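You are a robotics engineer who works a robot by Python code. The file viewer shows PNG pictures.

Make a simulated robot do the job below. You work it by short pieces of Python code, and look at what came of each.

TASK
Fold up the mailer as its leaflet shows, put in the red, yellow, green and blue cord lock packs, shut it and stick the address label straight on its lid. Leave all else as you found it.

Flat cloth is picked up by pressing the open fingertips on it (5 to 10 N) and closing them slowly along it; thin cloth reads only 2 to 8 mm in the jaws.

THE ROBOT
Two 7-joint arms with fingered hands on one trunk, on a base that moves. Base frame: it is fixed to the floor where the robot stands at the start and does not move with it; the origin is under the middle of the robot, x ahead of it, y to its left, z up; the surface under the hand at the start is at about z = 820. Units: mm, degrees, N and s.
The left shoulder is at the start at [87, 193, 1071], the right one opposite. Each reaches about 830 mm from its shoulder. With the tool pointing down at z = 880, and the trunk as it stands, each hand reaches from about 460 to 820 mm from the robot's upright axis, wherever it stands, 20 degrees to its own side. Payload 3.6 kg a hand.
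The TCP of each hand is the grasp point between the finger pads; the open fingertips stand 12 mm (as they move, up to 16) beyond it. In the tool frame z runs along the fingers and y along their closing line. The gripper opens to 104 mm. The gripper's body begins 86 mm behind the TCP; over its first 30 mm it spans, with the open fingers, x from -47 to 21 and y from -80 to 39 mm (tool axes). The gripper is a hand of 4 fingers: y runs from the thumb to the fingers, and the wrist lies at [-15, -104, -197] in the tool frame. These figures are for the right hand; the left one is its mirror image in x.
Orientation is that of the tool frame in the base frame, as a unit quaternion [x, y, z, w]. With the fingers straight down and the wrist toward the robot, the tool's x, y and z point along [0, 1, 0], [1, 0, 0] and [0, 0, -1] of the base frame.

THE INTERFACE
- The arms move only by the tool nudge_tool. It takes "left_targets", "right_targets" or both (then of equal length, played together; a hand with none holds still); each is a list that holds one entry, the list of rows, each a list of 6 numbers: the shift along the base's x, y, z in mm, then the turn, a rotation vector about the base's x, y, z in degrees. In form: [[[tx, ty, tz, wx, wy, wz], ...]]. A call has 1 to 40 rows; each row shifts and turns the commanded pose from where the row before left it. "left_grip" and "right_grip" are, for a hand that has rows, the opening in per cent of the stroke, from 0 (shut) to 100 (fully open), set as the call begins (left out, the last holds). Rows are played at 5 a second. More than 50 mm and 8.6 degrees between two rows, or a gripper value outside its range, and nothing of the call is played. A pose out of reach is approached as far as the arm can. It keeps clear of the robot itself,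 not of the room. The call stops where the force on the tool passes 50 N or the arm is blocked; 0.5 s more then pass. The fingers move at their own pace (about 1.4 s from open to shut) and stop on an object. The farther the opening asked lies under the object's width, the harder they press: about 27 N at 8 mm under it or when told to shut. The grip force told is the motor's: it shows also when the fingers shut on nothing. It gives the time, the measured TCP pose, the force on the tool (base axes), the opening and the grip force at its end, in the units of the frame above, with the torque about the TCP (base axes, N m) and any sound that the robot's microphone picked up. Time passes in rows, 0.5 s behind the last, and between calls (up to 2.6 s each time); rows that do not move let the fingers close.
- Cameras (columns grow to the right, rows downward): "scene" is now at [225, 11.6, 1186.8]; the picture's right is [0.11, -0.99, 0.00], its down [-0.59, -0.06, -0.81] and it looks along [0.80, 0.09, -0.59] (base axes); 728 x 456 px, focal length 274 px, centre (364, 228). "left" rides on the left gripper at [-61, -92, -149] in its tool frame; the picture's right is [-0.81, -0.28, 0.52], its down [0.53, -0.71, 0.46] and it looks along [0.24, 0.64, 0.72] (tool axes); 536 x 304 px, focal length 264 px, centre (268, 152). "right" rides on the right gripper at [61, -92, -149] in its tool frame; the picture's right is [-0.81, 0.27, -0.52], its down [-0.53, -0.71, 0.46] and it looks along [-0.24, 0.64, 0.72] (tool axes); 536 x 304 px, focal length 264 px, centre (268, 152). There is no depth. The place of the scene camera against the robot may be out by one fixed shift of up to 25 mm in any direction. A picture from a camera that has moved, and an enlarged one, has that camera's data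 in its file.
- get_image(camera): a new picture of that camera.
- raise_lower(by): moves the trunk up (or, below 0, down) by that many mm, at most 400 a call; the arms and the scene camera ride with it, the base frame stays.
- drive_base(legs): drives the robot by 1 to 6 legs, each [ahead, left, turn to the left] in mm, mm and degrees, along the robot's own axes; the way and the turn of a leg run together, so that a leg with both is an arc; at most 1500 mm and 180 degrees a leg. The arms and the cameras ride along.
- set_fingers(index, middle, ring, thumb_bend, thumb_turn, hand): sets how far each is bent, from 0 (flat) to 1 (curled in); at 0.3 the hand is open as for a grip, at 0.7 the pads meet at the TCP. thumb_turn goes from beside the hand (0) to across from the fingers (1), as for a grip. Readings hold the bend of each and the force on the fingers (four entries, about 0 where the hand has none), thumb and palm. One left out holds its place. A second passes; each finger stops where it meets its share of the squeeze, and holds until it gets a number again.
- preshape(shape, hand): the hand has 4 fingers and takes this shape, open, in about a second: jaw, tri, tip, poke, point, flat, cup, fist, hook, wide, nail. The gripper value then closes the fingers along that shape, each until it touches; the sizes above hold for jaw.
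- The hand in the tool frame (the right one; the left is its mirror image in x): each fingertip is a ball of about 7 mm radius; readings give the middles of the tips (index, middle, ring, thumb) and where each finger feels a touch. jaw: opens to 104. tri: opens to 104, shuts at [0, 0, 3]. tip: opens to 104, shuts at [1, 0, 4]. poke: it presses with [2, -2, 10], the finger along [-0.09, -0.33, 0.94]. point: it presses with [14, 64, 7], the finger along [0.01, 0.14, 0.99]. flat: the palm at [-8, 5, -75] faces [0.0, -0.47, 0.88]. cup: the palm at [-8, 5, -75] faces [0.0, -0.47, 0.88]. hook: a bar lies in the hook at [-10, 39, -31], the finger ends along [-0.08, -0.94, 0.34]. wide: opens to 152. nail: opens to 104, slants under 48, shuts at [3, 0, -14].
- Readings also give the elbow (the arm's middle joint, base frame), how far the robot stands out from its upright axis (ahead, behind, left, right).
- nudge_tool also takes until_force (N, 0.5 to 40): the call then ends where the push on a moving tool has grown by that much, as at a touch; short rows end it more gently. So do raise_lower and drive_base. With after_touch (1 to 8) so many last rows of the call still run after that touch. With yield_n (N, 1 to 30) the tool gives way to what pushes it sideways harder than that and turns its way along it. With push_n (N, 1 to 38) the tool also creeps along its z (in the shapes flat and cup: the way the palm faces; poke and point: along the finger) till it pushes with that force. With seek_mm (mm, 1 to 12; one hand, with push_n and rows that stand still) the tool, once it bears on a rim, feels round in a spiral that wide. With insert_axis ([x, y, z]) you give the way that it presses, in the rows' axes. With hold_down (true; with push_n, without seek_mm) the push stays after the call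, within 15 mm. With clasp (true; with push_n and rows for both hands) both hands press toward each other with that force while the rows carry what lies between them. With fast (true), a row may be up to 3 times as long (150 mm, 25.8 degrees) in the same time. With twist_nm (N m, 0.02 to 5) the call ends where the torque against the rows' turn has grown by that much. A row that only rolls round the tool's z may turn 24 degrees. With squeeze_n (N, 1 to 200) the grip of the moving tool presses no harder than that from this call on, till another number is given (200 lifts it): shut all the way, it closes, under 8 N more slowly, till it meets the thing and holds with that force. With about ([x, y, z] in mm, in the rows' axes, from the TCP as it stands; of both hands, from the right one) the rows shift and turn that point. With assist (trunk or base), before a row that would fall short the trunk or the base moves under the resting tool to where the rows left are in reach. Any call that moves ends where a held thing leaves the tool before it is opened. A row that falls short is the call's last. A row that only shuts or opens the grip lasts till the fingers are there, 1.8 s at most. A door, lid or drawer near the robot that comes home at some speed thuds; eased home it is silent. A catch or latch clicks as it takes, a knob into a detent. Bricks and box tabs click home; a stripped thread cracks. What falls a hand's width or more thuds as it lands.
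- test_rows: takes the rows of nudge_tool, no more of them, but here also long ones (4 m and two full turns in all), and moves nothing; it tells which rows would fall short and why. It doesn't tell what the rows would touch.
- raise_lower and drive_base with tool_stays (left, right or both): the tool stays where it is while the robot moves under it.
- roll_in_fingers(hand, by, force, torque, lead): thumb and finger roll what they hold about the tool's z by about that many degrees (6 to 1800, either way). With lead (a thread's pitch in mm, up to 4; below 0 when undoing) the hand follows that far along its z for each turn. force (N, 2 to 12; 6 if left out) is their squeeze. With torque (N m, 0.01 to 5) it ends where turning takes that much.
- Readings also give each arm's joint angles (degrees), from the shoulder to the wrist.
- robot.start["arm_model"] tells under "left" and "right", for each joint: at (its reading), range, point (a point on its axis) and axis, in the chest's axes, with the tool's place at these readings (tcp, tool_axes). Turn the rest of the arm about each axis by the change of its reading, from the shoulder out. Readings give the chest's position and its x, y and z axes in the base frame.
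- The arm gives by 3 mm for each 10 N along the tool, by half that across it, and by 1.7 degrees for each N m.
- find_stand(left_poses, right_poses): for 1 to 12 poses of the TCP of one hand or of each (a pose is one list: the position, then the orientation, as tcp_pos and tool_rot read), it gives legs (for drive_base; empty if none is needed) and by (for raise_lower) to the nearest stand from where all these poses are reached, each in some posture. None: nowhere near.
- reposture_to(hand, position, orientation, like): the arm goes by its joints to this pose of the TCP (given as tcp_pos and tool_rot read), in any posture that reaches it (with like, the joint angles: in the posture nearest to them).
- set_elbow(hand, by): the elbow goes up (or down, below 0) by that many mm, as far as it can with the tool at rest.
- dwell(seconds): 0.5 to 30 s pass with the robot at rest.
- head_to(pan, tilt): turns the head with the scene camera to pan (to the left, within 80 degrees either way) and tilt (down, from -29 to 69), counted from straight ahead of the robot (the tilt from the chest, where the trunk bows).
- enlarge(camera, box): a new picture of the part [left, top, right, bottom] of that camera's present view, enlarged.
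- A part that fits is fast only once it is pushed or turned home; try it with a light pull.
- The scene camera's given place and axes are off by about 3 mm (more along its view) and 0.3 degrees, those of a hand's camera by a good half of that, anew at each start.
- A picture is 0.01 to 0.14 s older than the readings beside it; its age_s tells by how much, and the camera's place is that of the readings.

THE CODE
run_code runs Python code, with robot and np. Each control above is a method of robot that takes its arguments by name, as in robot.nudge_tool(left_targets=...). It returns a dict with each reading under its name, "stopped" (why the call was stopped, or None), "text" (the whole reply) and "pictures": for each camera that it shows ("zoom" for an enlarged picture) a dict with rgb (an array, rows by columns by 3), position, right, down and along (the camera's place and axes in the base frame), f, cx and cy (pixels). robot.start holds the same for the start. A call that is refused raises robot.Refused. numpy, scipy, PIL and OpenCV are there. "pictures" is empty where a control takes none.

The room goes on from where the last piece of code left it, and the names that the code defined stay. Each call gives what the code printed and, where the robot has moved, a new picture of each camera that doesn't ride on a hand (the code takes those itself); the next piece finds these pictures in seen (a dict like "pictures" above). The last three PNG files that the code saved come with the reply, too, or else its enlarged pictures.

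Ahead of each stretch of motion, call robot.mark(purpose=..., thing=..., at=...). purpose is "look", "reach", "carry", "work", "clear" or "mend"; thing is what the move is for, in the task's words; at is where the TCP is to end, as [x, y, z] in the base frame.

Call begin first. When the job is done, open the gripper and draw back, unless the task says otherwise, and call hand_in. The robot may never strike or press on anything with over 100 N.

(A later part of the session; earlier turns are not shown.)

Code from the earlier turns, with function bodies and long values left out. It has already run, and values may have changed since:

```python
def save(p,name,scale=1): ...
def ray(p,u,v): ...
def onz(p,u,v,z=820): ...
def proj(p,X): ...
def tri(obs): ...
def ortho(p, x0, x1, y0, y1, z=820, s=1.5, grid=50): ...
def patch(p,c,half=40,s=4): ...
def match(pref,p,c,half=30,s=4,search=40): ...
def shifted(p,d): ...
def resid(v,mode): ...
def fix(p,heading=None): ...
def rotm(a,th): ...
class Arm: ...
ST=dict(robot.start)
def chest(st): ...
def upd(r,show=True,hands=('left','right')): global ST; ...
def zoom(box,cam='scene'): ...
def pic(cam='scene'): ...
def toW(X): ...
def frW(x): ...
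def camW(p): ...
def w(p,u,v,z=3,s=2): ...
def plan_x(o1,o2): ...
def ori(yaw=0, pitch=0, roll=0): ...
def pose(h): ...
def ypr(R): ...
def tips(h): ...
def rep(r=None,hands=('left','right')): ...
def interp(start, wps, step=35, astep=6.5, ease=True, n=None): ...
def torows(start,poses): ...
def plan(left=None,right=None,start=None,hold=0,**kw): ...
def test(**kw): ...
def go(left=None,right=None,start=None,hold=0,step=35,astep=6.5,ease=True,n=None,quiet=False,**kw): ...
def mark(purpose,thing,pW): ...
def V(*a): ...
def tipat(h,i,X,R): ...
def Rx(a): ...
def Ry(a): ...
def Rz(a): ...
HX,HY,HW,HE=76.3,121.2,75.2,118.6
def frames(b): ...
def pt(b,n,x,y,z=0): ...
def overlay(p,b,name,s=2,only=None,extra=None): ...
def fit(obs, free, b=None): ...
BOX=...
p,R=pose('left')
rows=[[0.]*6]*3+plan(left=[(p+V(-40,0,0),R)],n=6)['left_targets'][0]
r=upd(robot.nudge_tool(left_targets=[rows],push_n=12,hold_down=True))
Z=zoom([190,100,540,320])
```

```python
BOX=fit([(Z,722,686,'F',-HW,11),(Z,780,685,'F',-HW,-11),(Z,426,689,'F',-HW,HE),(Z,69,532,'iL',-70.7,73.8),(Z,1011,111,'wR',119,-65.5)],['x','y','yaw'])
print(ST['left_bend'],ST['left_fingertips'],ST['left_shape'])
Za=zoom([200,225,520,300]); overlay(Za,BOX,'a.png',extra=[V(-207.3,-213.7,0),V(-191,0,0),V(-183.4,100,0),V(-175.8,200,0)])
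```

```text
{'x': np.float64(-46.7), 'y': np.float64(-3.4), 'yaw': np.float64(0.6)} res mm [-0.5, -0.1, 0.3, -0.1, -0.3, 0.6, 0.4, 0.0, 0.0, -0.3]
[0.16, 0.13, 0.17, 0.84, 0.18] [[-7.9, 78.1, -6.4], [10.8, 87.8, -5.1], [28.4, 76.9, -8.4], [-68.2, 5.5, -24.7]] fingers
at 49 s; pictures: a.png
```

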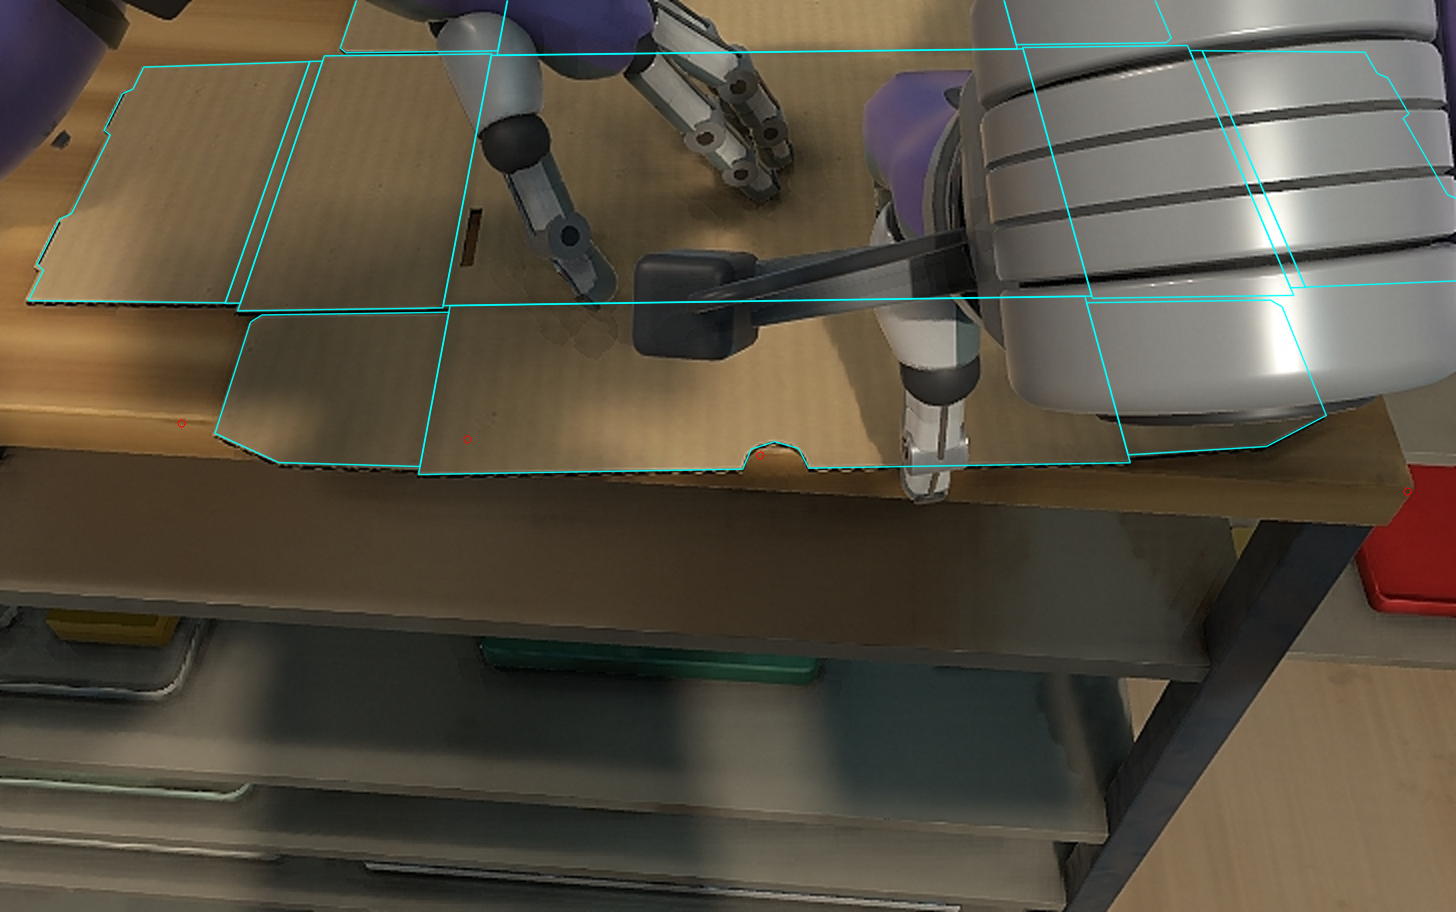

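```python
mark('reach','mailer front wall',(-185,38,-10))
r=upd(robot.set_fingers(thumb_bend=0.85,thumb_turn=1.0,hand='left')); rep(r,['left']); print(ST['left_bend'],ST['left_fingertips'])
TN=V(1.7,-24.2,-15.2)
def tipv(v,X,R): return (np.array(X,float)-R@v,R)
Rs=ori(0,28)
test(right=[tipv(TN,(-222,0,30),ori(0,18)),tipv(TN,(-218,38,10),Rs),tipv(TN,(-214,38,-11),Rs),tipv(TN,(-198,38,-11),Rs)])
```

```text
t 50.2 stopped: None {'left_mean force': [0.79, -1.6, 11.2], 'left_touch': [None, [9.2, 90.6, -0.6], None, None], 'right_mean force': [-0.42, -0.04, -0.18]}
  left p [-71.1  77.7   5.2] ypr [-79.2  -1.7   0.5] F [ 3.3 -1.8 11.3] w 58.6 ff [0.3, 10.8, 0.1, 0.0, 0.0, 0.0] q [89, 26, -42, 86, 75, -86, -37]
     tips [[-64.5, 0.7, 10.1], [-44.8, -6.9, 7.8], [-28.8, 7.3, 11.5], [-118.6, 45.5, 31.6]]
[0.18, 0.13, 0.17, 0.88, 0.33] [[-7.9, 76.7, -7.3], [10.0, 88.0, -5.1], [28.4, 76.9, -8.4], [-52.4, 21.9, -27.5]]
every row is in reach
right fingertips at the last pose, as now bent (base frame): [[302.0, -534.0, 826.0], [233.0, -532.0, 848.0], [224.0, -547.0, 853.0], [220.0, -521.0, 783.0]]
at 50 s; pictures: scene
```

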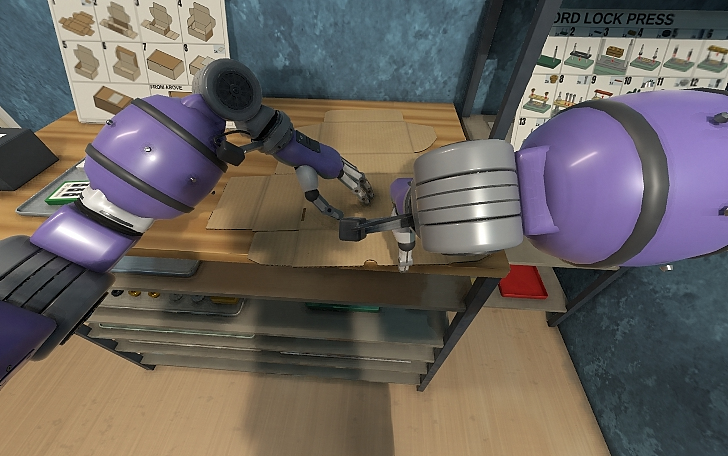

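```python
r=robot.get_image(camera='left'); print(r['text'], r.keys()); save(r['pictures']['left'],'b.png',2)
Z=zoom([260,120,440,260]); overlay(Z,BOX,'a.png',extra=tips('left'))
```

```text
taken dict_keys(['stopped', 'text', 'taken', 'pictures'])
at 50 s; pictures: b.png, a.png
```

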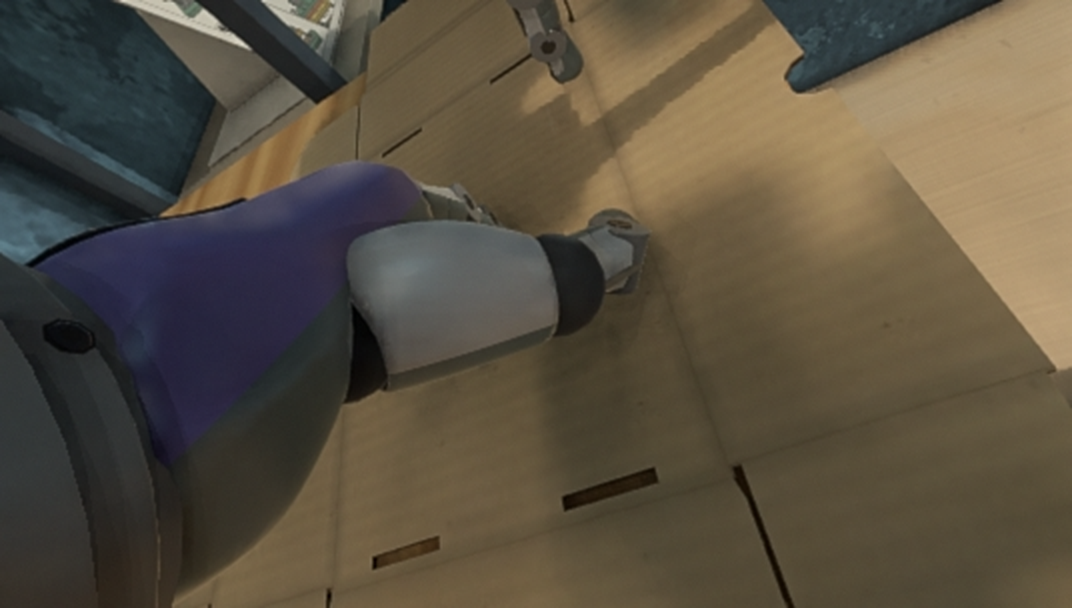

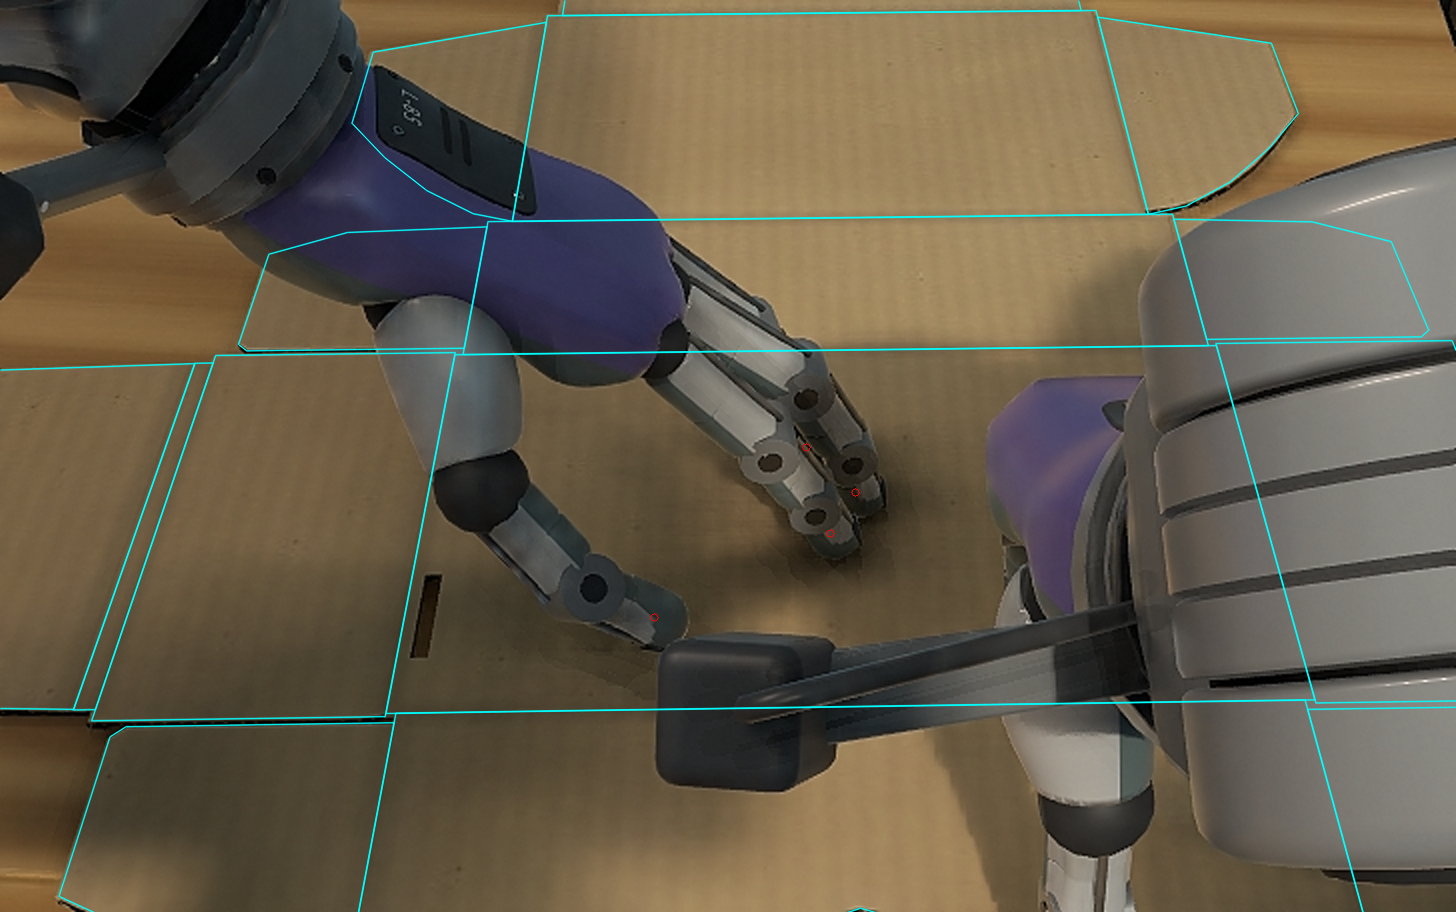

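```python
mark('reach','mailer front wall',(-200,36,-10))
Rs=ori(0,28)
pl,Rl=pose('left')
go(left=[(pl+V(0,0,15),Rl),(V(-10,75,38),ori(-75))],right=[tipv(TN,(-222,0,48),ori(0,18)),tipv(TN,(-219,38,25),Rs)],right_grip=30,n=7)
r=upd(robot.preshape(shape='poke',hand='left'))
go(left=[(V(-5,75,18),ori(-75))],right=[tipv(TN,(-216,38,-11),Rs)],n=4)
mark('work','mailer floor',(-5,75,12))
r=upd(robot.nudge_tool(left_targets=[[[0]*6]*5],push_n=10,hold_down=True)); rep(r,['left'])
Z3=zoom([150,130,350,304],'right'); overlay(Z3,BOX,'a.png')
```

```text
t 52.1 stopped: None {"left joints allow a turn about the tool's z of": [30.0, -170.0], "right joints allow a turn about the tool's z of": [300.0, -30.0]}
  left p [-13.6  78.2  29.8] ypr [-75.8  -2.5  -0.3] F [-0.4  0.   0.5] w 58.0 ff [0.0, 0.0, 0.0, 0.1, 0.1, 0.0] q [99, 19, -42, 66, 74, -86, -42]
     tips [[-2.4, 1.7, 33.7], [17.3, -2.7, 28.8], [32.9, 10.3, 34.6], [-58.4, 44.2, 54.3]]
  right p [-191.    36.9   22.8] ypr [-0.1 28.1  0.3] F [ 0.1 -0.4 -0.3] w 33.1 ff [0.0, 0.0, 0.1, 0.1, 0.1, 0.0] q [128, 11, -118, 134, -158, 109, -53]
     tips [[-177.2, 38.6, 46.2], [-216.4, 27.5, 62.6], [-223.5, 11.2, 69.1], [-219.4, 38.0, 25.8]]
t 55.0 stopped: None {'right_touch': [[5.9, 19.5, -7.4], None, None, None], "left joints allow a turn about the tool's z of": [30.0, -170.0], "right joints allow a turn about the tool's z of": [300.0, -20.0]}
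  left p [-5.7 74.  18.8] ypr [-74.7   0.2  -0.2] F [-0.3 -0.8 -0.6] w 0.0 ff [0.1, 0.0, 0.0, 0.0, 0.0, 0.0] q [97, 18, -41, 64, 74, -83, -44]
     tips [[-7.7, 74.1, 15.7], [2.2, 80.3, 66.0], [16.9, 87.8, 73.7], [-12.0, 74.9, 59.5]]
  right p [-187.6   36.1  -12.1] ypr [-0.1 27.9  0.3] F [-0.5  0.3  0.5] w 33.1 ff [1.0, 0.0, 0.1, 0.1, 0.1, 0.0] q [124, 10, -122, 130, -163, 108, -51]
     tips [[-173.6, 37.8, 11.2], [-212.8, 26.8, 27.8], [-219.9, 10.5, 34.3], [-215.9, 37.3, -9.0]]
t 56.5 stopped: None {'left_mean force': [0.01, -1.57, 5.83], 'left_still pressing with': 10, 'left_touch': [[-5.6, 4.2, 10.9], None, None, None], 'right_mean force': [0.57, 0.17, 2.64], 'right_touch': [[5.5, 19.9, -4.2], None, None, None], "left joints allow a turn about the tool's z of": [30.0, -170.0]}
  left p [-4.3 76.  13.6] ypr [-74.8   0.5   0.1] F [ 1.6 -1.6  9.5] w 0.0 ff [10.4, 0.0, 0.0, 0.0, 0.0, 0.1] q [96, 19, -41, 64, 74, -83, -45]
     tips [[-7.1, 75.2, 10.7], [3.2, 82.3, 60.9], [17.8, 89.8, 68.6], [-11.0, 77.0, 54.3]]
at 56 s; pictures: scene, a.png
```

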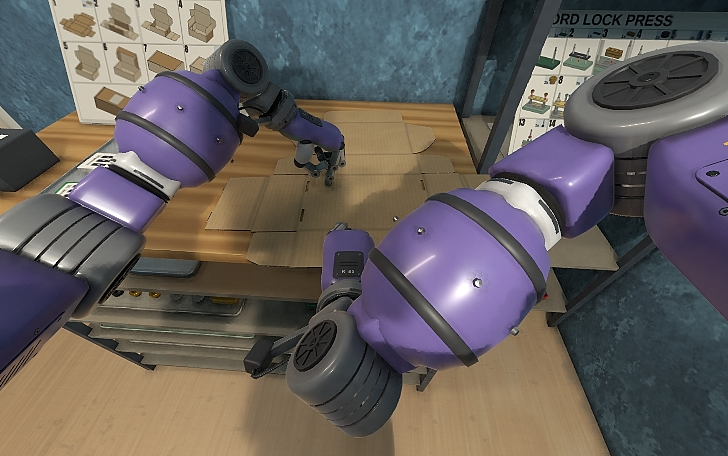

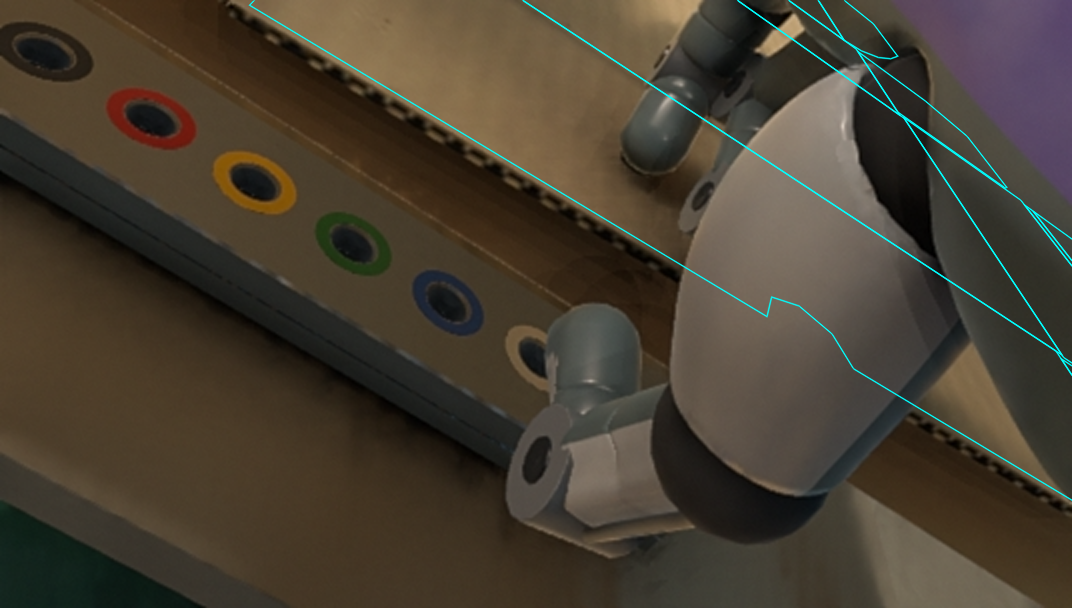

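```python
def bw(x,y,z=0,b=None):
    b=b or BOX; return V(b['x'],b['y'],0)+Rz(b['yaw'])@V(x,y,z)
def fw(th,rho,y,n=9.7):
    t=np.radians(th); return bw(-HX-rho*np.cos(t)-n*np.sin(t),y,2.7+rho*np.sin(t)-n*np.cos(t))
mark('work','mailer front wall',(-160,15,25))
go(right=[tipv(TN,(-207,38,-10.5),ori(0,33)),tipv(TN,(-199,38,-10),ori(0,34)),tipv(TN,fw(6,74,41),ori(0,33)),tipv(TN,fw(15,68,38),ori(0,31)),tipv(TN,fw(30,62,22),ori(0,27))],step=8,hold=4)
save(pic('left'),'b.png',2)
Z3=pic('right'); overlay(Z3,dict(BOX,F=30),'a.png')
```

```text
t 59.8 stopped: None {'left_mean force': [3.91, -1.77, 11.74], 'left_still pressing with': 10, 'left_touch': [[-4.9, 5.1, 10.9], None, None, None], 'right_mean force': [-2.28, 1.42, -2.63], 'right_touch': [None, None, None, [0.7, -18.2, -19.1]], "right joints allow a turn about the tool's z of": [310.0, -20.0]}
  right p [-152.8   14.3   20.5] ypr [ 0.4 27.4 -0.2] F [-0.9  0.5 -1.6] w 30.2 ff [0.1, 0.1, 0.0, 0.0, 2.7, 0.0] q [136, 14, -125, 132, -157, 96, -50]
     tips [[-140.3, 16.5, 44.1], [-177.6, 5.1, 60.7], [-184.5, -11.3, 67.4], [-179.7, 15.1, 22.8]]
at 60 s; pictures: scene, b.png, a.png
```

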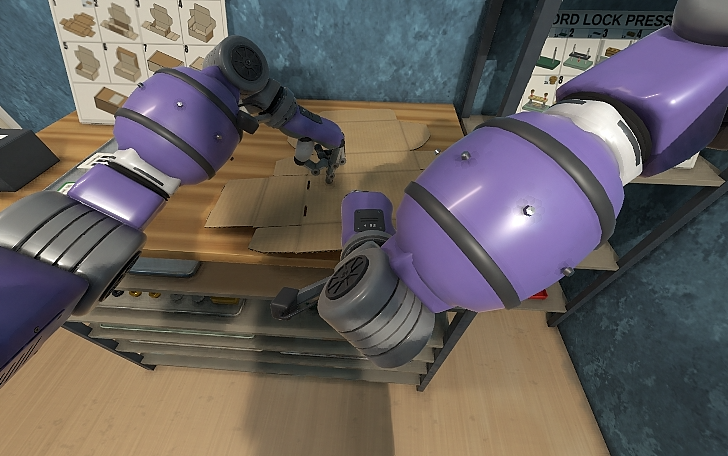

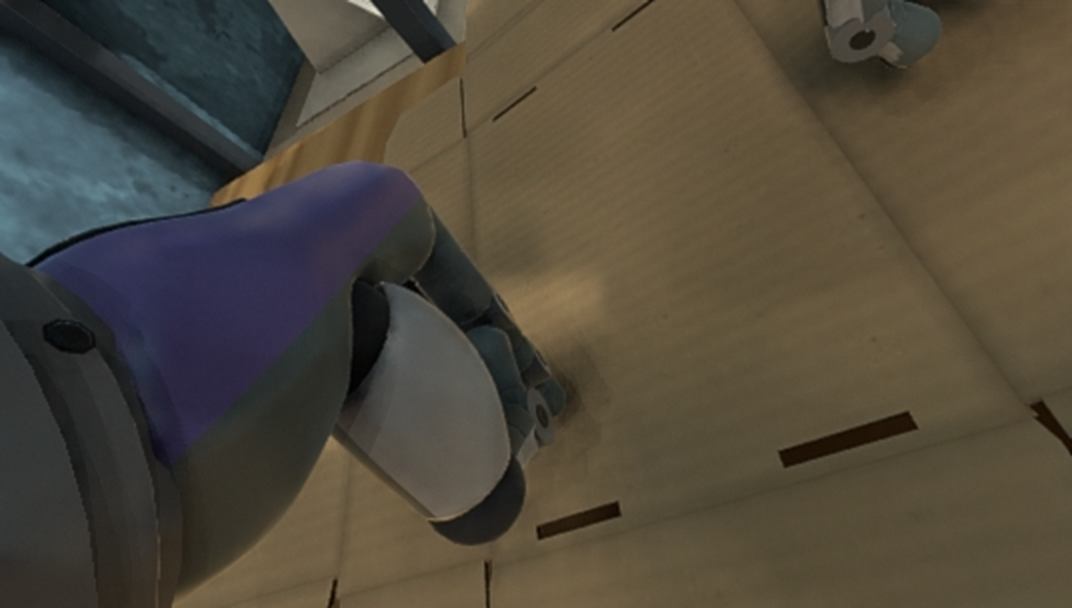

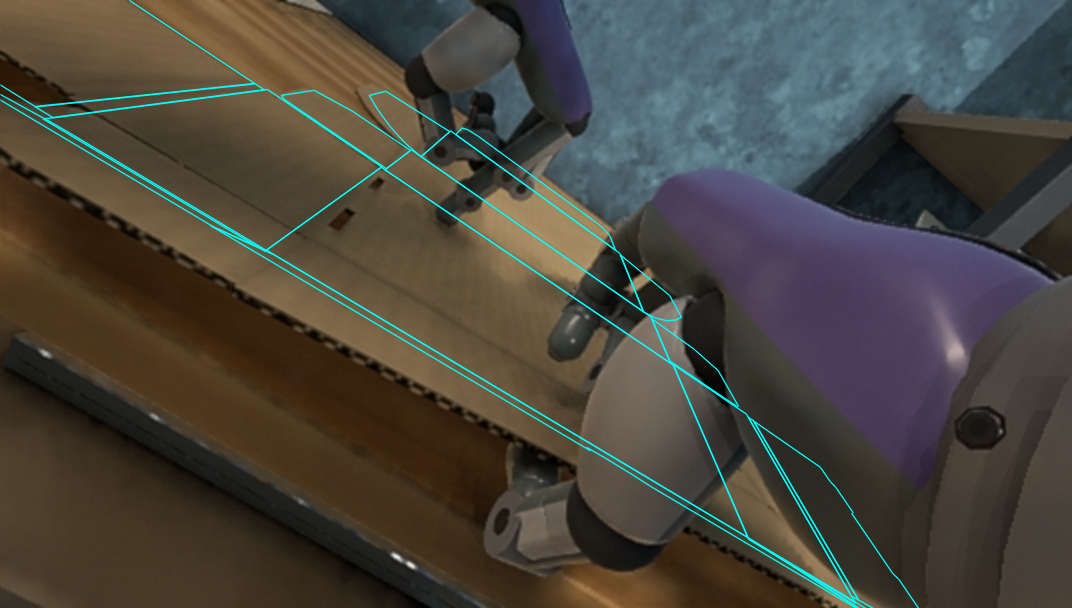

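```python
Z=zoom([190,100,450,270]); overlay(Z,BOX,'a.png')
Zr=pic('right'); save(Zr,'b.png',2)
Zl=pic('left')
```

```text
at 60 s; pictures: a.png, b.png
```

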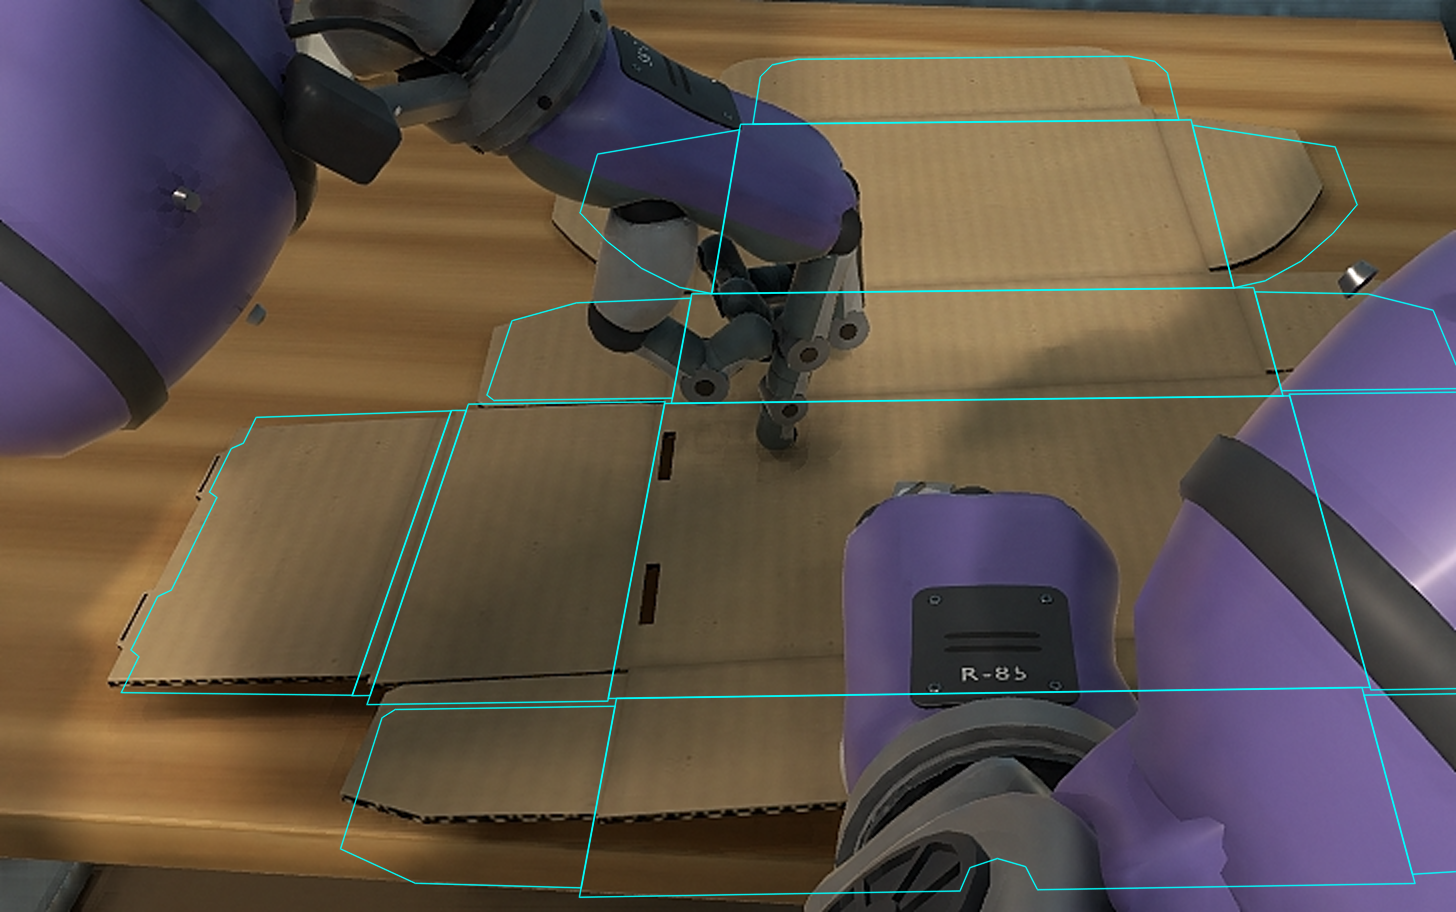

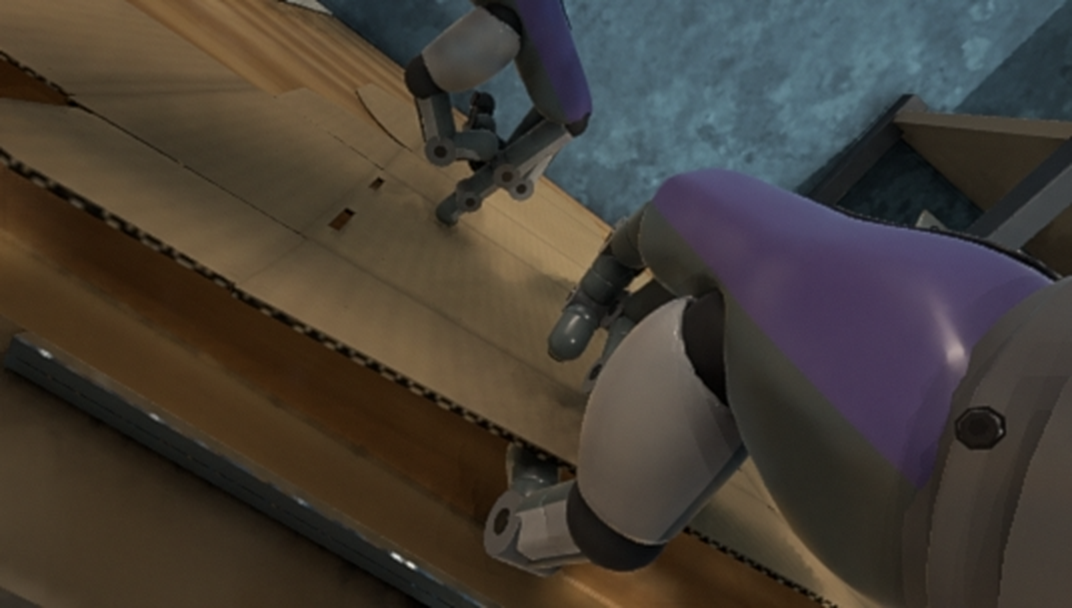

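```python
obs=[(Z,628,670,'base',-HX-1,HE),(Z,596,817,'F',-HW,HE),(Z,342,794,'eFL',-57,72),(Z,108,680,'iL',-70.7,73.8),(Z,1266,370,'base',HX+2,-HE),(Z,640,623,'base',-56.3,117),(Z,675,432,'base',56.3,112.5),
(Zr,304,237,'base',-HX-1,HE),(Zr,236,286,'F',-HW,HE),(Zr,330,226,'base',-56.3,117),(Zl,1043,403,'base',-HX-1,HE),(Zl,463,137,'base',HX+2,-HE),(Zl,909,411,'base',-56.3,112.5),(Zl,540,539,'base',56.3,117)]
b=fit(obs,['x','y','z','yaw','pitch','F','eFL','oL'])
b=fit(obs+[(Z,1297,130,'wR',119,-65.5),(Z,1210,268,'lid',0,-110.2)],['x','y','z','yaw','pitch','F','eFL','oL','B'],b)
BT=b
```

```text
{'x': np.float64(-39.8), 'y': np.float64(-5.2), 'z': np.float64(10.8), 'yaw': np.float64(4.4), 'pitch': np.float64(4.7), 'F': np.float64(10.0), 'eFL': np.float64(0.7), 'oL': np.float64(1.3)} res mm [0.9, 0.3, 1.4, 0.6, 0.4, -0.1, -0.2, 0.1, 0.7, -1.0, 0.4, 1.1, 0.2, -0.8, 1.3, -0.5, -0.1, -0.9, -1.1, -1.4, -1.6, 0.5, 1.7, 0.2, 1.9, 0.2, 0.1, 1.2]
{'x': np.float64(-40.0), 'y': np.float64(-5.2), 'z': np.float64(10.8), 'yaw': np.float64(4.3), 'pitch': np.float64(4.7), 'F': np.float64(10.0), 'eFL': np.float64(0.6), 'oL': np.float64(1.3), 'B': np.float64(4.1)} res mm [0.9, 0.3, 1.3, 0.6, 0.3, -0.1, -0.1, 0.0, 1.0, -0.9, 0.4, 1.0, 0.3, -0.9, 1.3, -0.5, -0.3, -0.9, -1.1, -1.4, -1.7, 0.5, 1.9, -0.1, 1.9, 0.2, -0.0, 1.0, -0.8, -0.2, 0.3, 0.2]
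at 60 s; pictures: none, as the robot has not moved
```

```python
BOX.update(x=-40,y=-5.2,yaw=4.3)
mark('work','mailer floor',(-62,50,13))
pl,Rl=pose('left'); Rn=ori(-75,0,-15)
TP=np.array(ST['left_fingertips'][0]); print(TP)
go(left=[(pl+V(-3,0,20),Rl),tipv(TP,bw(-18,56,42),Rn),tipv(TP,bw(-18,56,22),Rn)],step=18)
r=upd(robot.nudge_tool(left_targets=[[[0]*6]*9],push_n=18,hold_down=True)); rep(r)
Z=zoom([190,100,450,270]); overlay(Z,dict(BOX,F=26),'a.png')
Zr=pic('right'); save(Zr,'b.png',2)
Zl=pic('left'); save(Zl,'c.png',2)
```

```text
[-3.   1.2  2.9]
t 61.7 stopped: None {'left_touch': [[2.4, 1.4, 9.1], None, None, None], 'right_touch': [None, None, None, [1.7, -19.5, -18.7]], "left joints allow a turn about the tool's z of": [30.0, -170.0]}
  left p [-61.   51.5  19.3] ypr [-75.5   0.1 -15.5] F [-1.3 -0.9  7.4] w 0.0 ff [7.2, 0.0, 0.0, 0.0, 0.1, 0.1] q [95, 17, -39, 65, 81, -92, -36]
     tips [[-63.9, 51.6, 17.7], [-41.3, 60.6, 62.5], [-25.1, 68.2, 65.6], [-56.8, 55.1, 60.1]]
t 64.1 stopped: None {'left_mean force': [-0.45, -1.93, 14.14], 'left_still pressing with': 18, 'left_touch': [[3.1, 4.2, 9.2], None, None, None], 'right_mean force': [0.95, 0.65, -5.66], 'right_touch': [None, None, None, [2.0, -19.6, -18.8]], "left joints allow a turn about the tool's z of": [30.0, -170.0]}
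  left p [-61.   55.2  13.1] ypr [-75.6   0.6 -15.1] F [ 0.6 -2.2 18.4] w 0.0 ff [18.0, 0.0, 0.0, 0.0, 0.0, 0.0] q [94, 18, -39, 66, 81, -91, -36]
     tips [[-63.1, 54.1, 10.7], [-41.7, 64.6, 56.4], [-25.5, 72.2, 59.6], [-57.1, 59.1, 54.0]]
  right p [-153.    13.4   19.5] ypr [ 0.4 27.6 -0.2] F [ 0.9  1.3 -5.5] w 30.2 ff [0.0, 0.0, 0.0, 0.0, 4.7, 0.0] q [136, 14, -125, 131, -157, 96, -50]
     tips [[-140.5, 15.6, 43.1], [-177.9, 4.2, 59.6], [-184.8, -12.1, 66.3], [-180.9, 14.7, 21.7]]
at 64 s; pictures: scene, a.png, b.png, c.png
```

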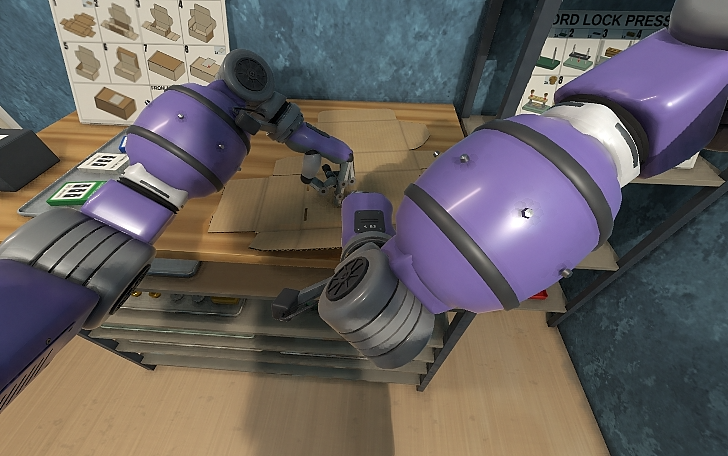

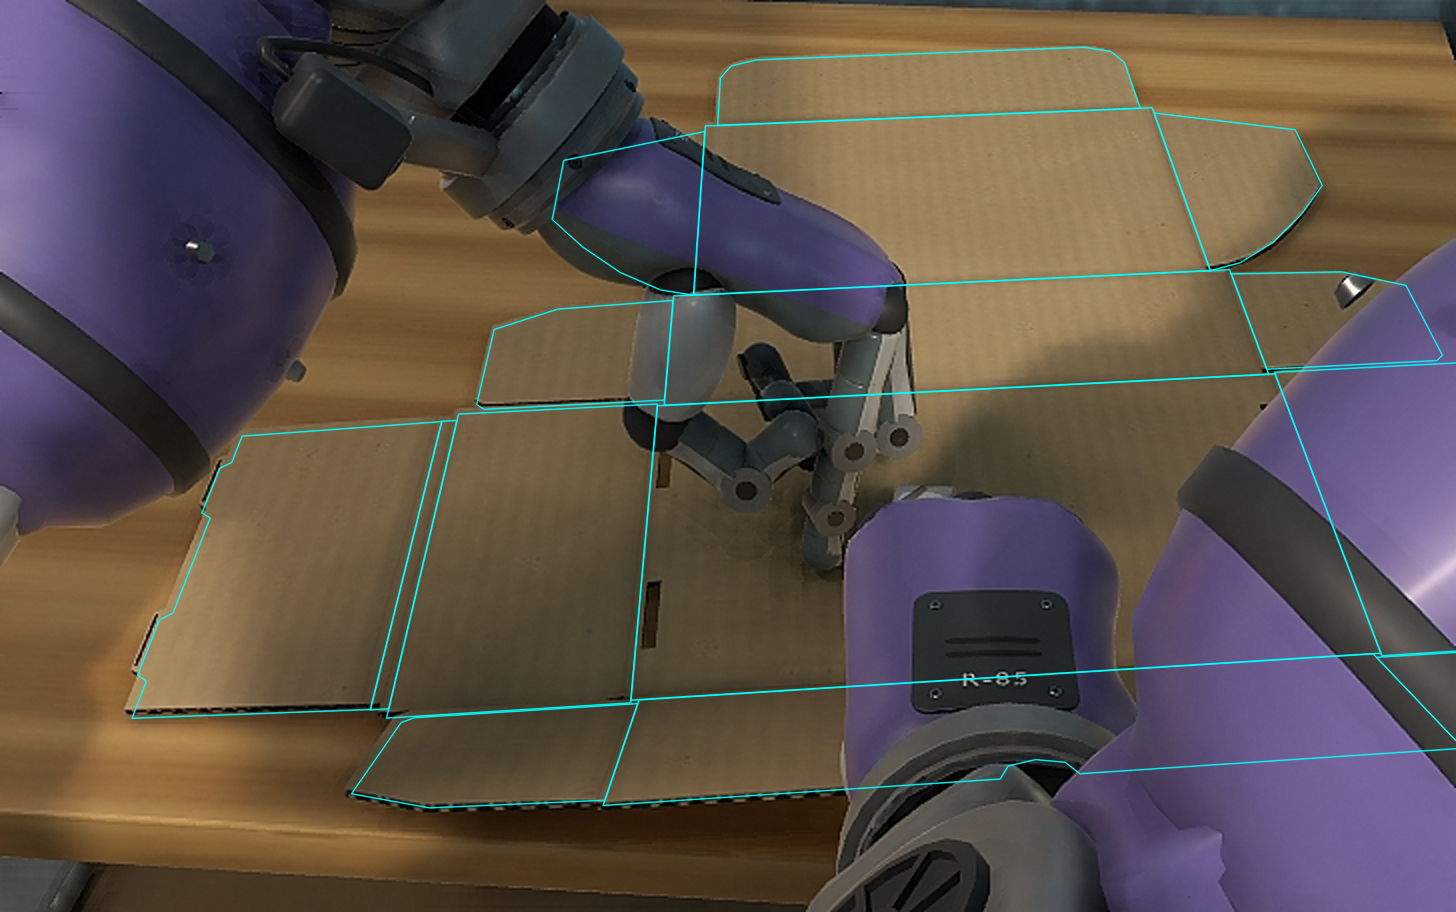

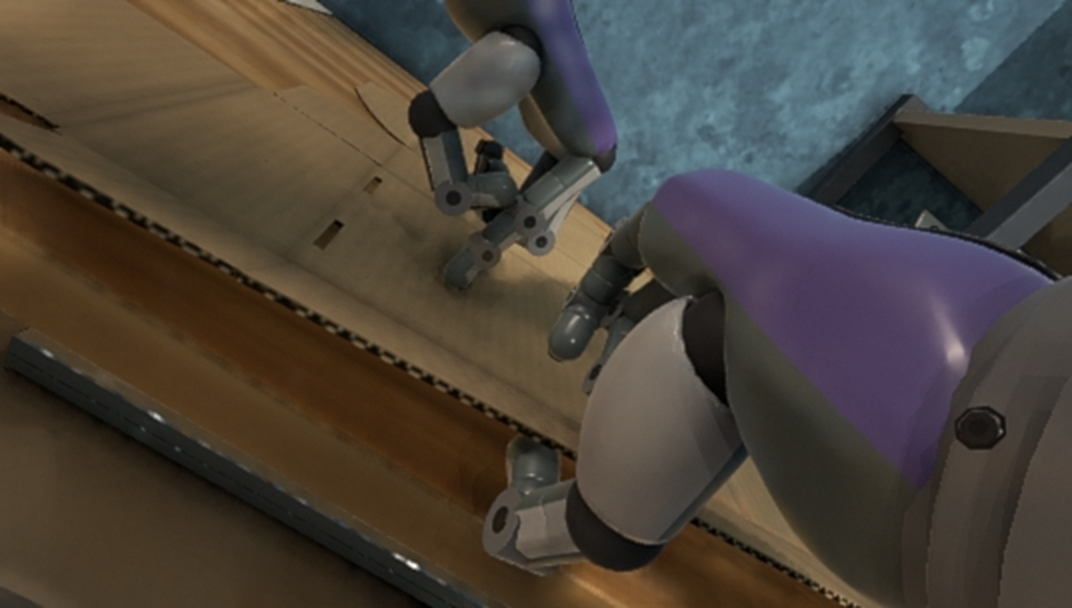

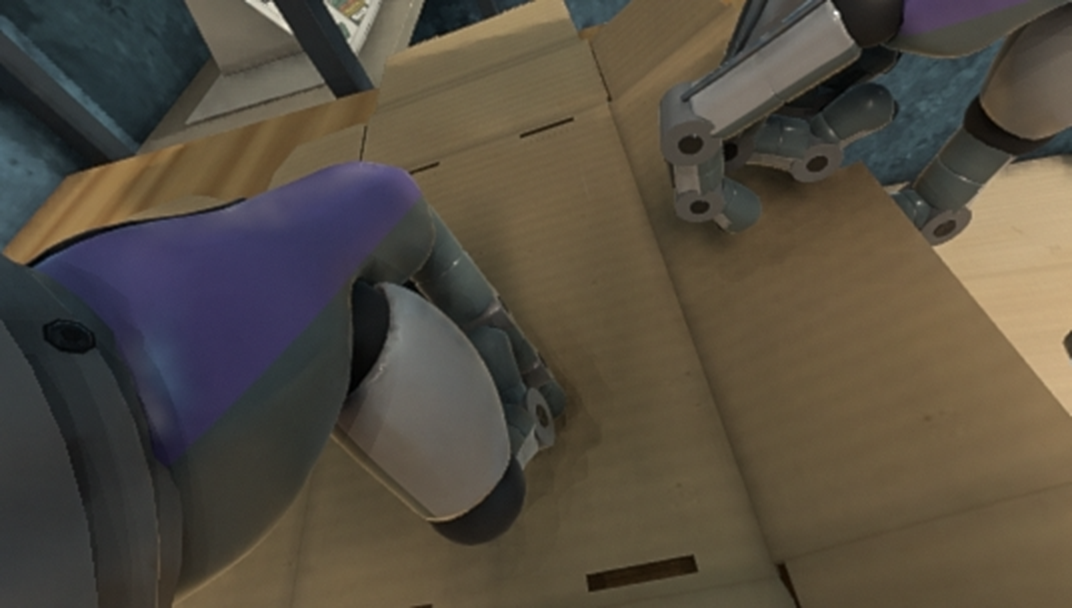

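```python
BOX.update(x=-39,y=-4.5,yaw=4.3)
mark('work','mailer front wall',(-100,-42,55))
go(right=[tipv(TN,fw(t,rho,y),ori(0,pc)) for t,rho,y,pc in[(35,59,29,27),(45,56,15,26),(60,56,-12,25),(75,57,-27,25),(90,58,-30,24)]],step=12,hold=3)
Z=zoom([190,100,450,270]); overlay(Z,dict(BOX,F=90),'a.png')
Zl=pic('left'); overlay(Zl,dict(BOX,F=90),'c.png',only=['F','base','eFR'])
```

```text
t 66.9 stopped: None {'left_mean force': [2.79, -3.83, 17.64], 'left_still pressing with': 18, 'left_touch': [[2.7, 2.2, 10.0], None, None, None], 'right_mean force': [-3.8, 1.35, -1.48], 'right_touch': [None, None, None, [-3.1, -16.8, -7.9]], "right joints allow a turn about the tool's z of": [290.0, -70.0]}
  right p [-97.1 -42.2  58.9] ypr [ 0.  23.6  0.3] F [-3.7 -0.7 -1.5] w 30.3 ff [0.0, 0.1, 0.0, 0.0, 3.9, 0.0] q [145, 29, -125, 128, -153, 78, -62]
     tips [[-83.0, -40.3, 81.7], [-119.3, -51.6, 100.6], [-125.9, -68.0, 107.5], [-123.9, -40.4, 63.3]]
at 67 s; pictures: scene, a.png, c.png
```

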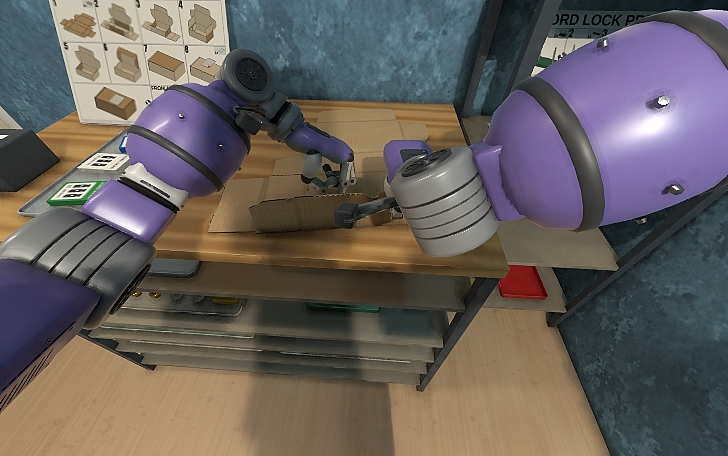

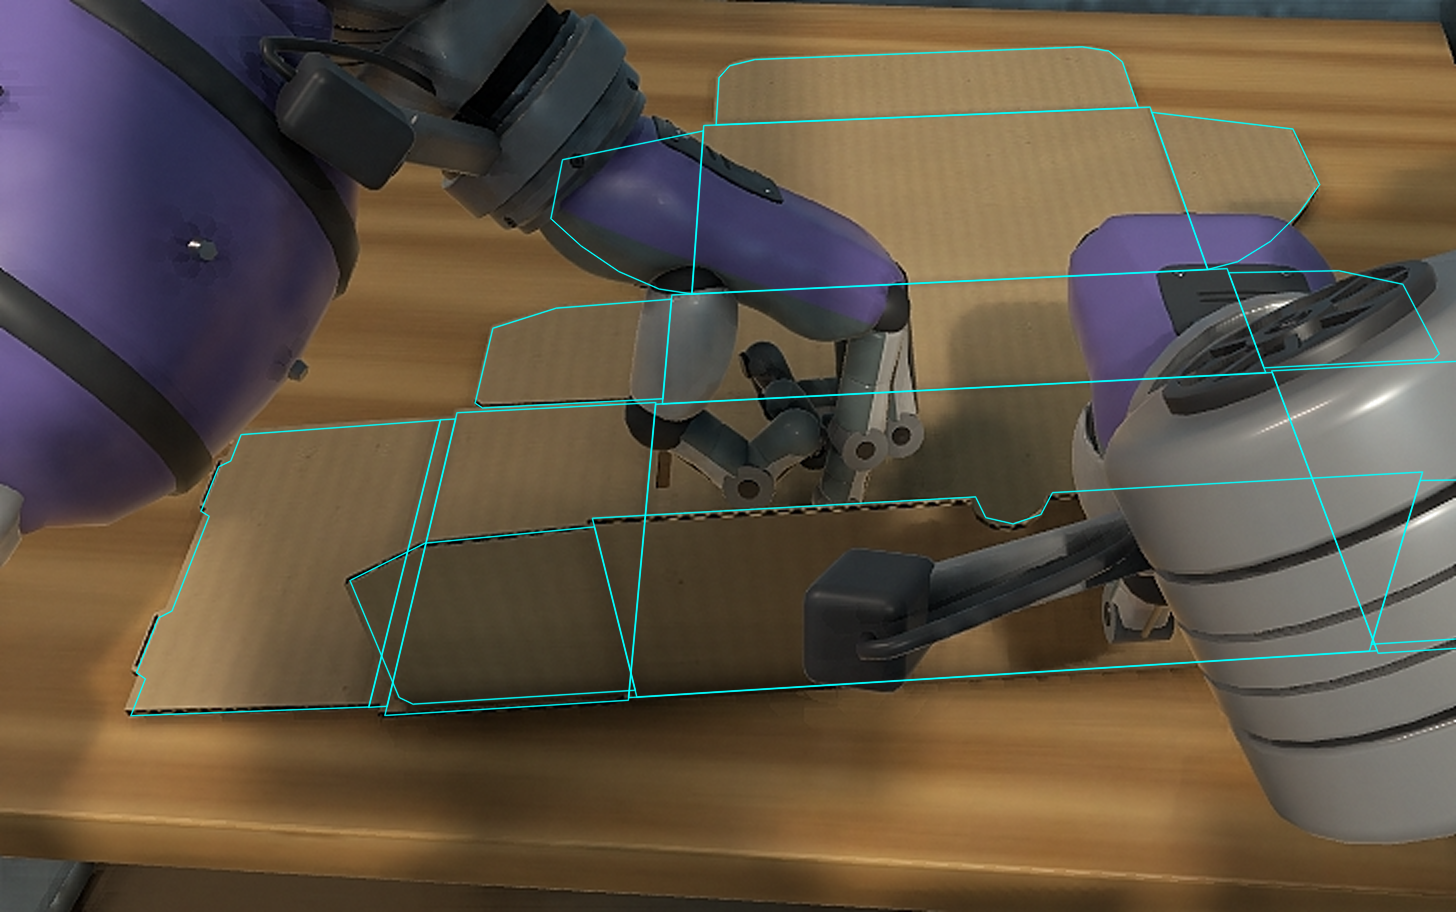

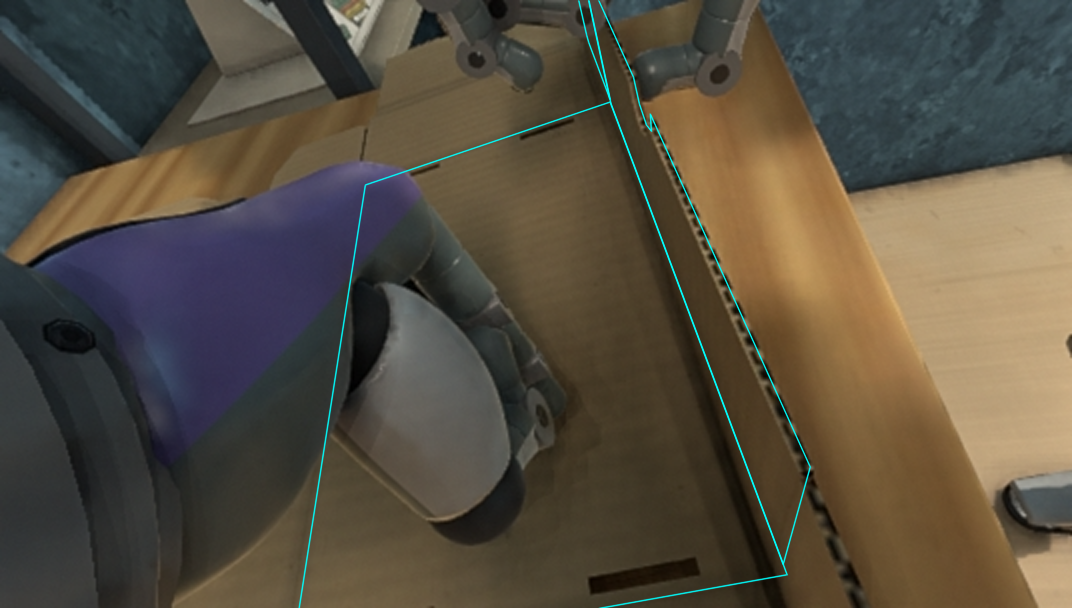

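```python
mark('work','mailer front wall',(-105,-42,60))
go(right=[tipv(TN,fw(t,rho,y),ori(0,pc)) for t,rho,y,pc in[(102,59,-30,22),(114,60,-30,20)]],step=10,hold=2)
Zl=pic('left'); overlay(Zl,dict(BOX,F=114),'b.png',only=['F','base','eFR'])
go(right=[tipv(TN,fw(t,rho,y),ori(0,pc)) for t,rho,y,pc in[(95,60,-30,20),(70,66,-30,18)]],step=12,hold=1)
Z=zoom([190,100,450,270]); overlay(Z,dict(BOX,F=90),'a.png')
Zl=pic('left'); overlay(Zl,dict(BOX,F=90),'c.png',only=['F','base','eFR'])
```

```text
t 68.4 stopped: None {'left_mean force': [1.54, -3.58, 18.45], 'left_still pressing with': 18, 'left_touch': [[3.3, 2.9, 9.4], None, None, None], 'right_mean force': [-3.79, 0.27, 0.43], 'right_touch': [None, None, None, [-1.5, -18.7, -7.2]], "right joints allow a turn about the tool's z of": [290.0, -60.0]}
  right p [-67.3 -39.6  55.9] ypr [ 0.1 20.3  0.1] F [-3.1 -0.6  1.1] w 30.2 ff [0.0, 0.0, 0.0, 0.0, 3.4, 0.1] q [145, 28, -124, 120, -147, 70, -67]
     tips [[-52.0, -37.6, 77.8], [-87.0, -48.9, 98.8], [-93.1, -65.3, 106.2], [-94.3, -37.6, 61.9]]
t 70.1 stopped: None {'left_still pressing with': 18, 'left_touch': [[3.0, 3.5, 9.4], None, None, None], 'right_touch': [None, None, None, [1.7, -15.6, -15.2]], "right joints allow a turn about the tool's z of": [290.0, -60.0]}
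  right p [-115.9  -45.2   55. ] ypr [-0.3 17.7  0. ] F [-0.4 -0.3 -0.7] w 30.6 ff [0.0, 0.0, 0.0, 0.0, 0.6, 0.1] q [147, 30, -124, 130, -145, 76, -64]
     tips [[-99.5, -43.3, 76.2], [-133.7, -54.3, 98.8], [-139.5, -70.6, 106.4], [-142.5, -43.0, 62.2]]
at 70 s; pictures: scene, b.png, a.png, c.png
```

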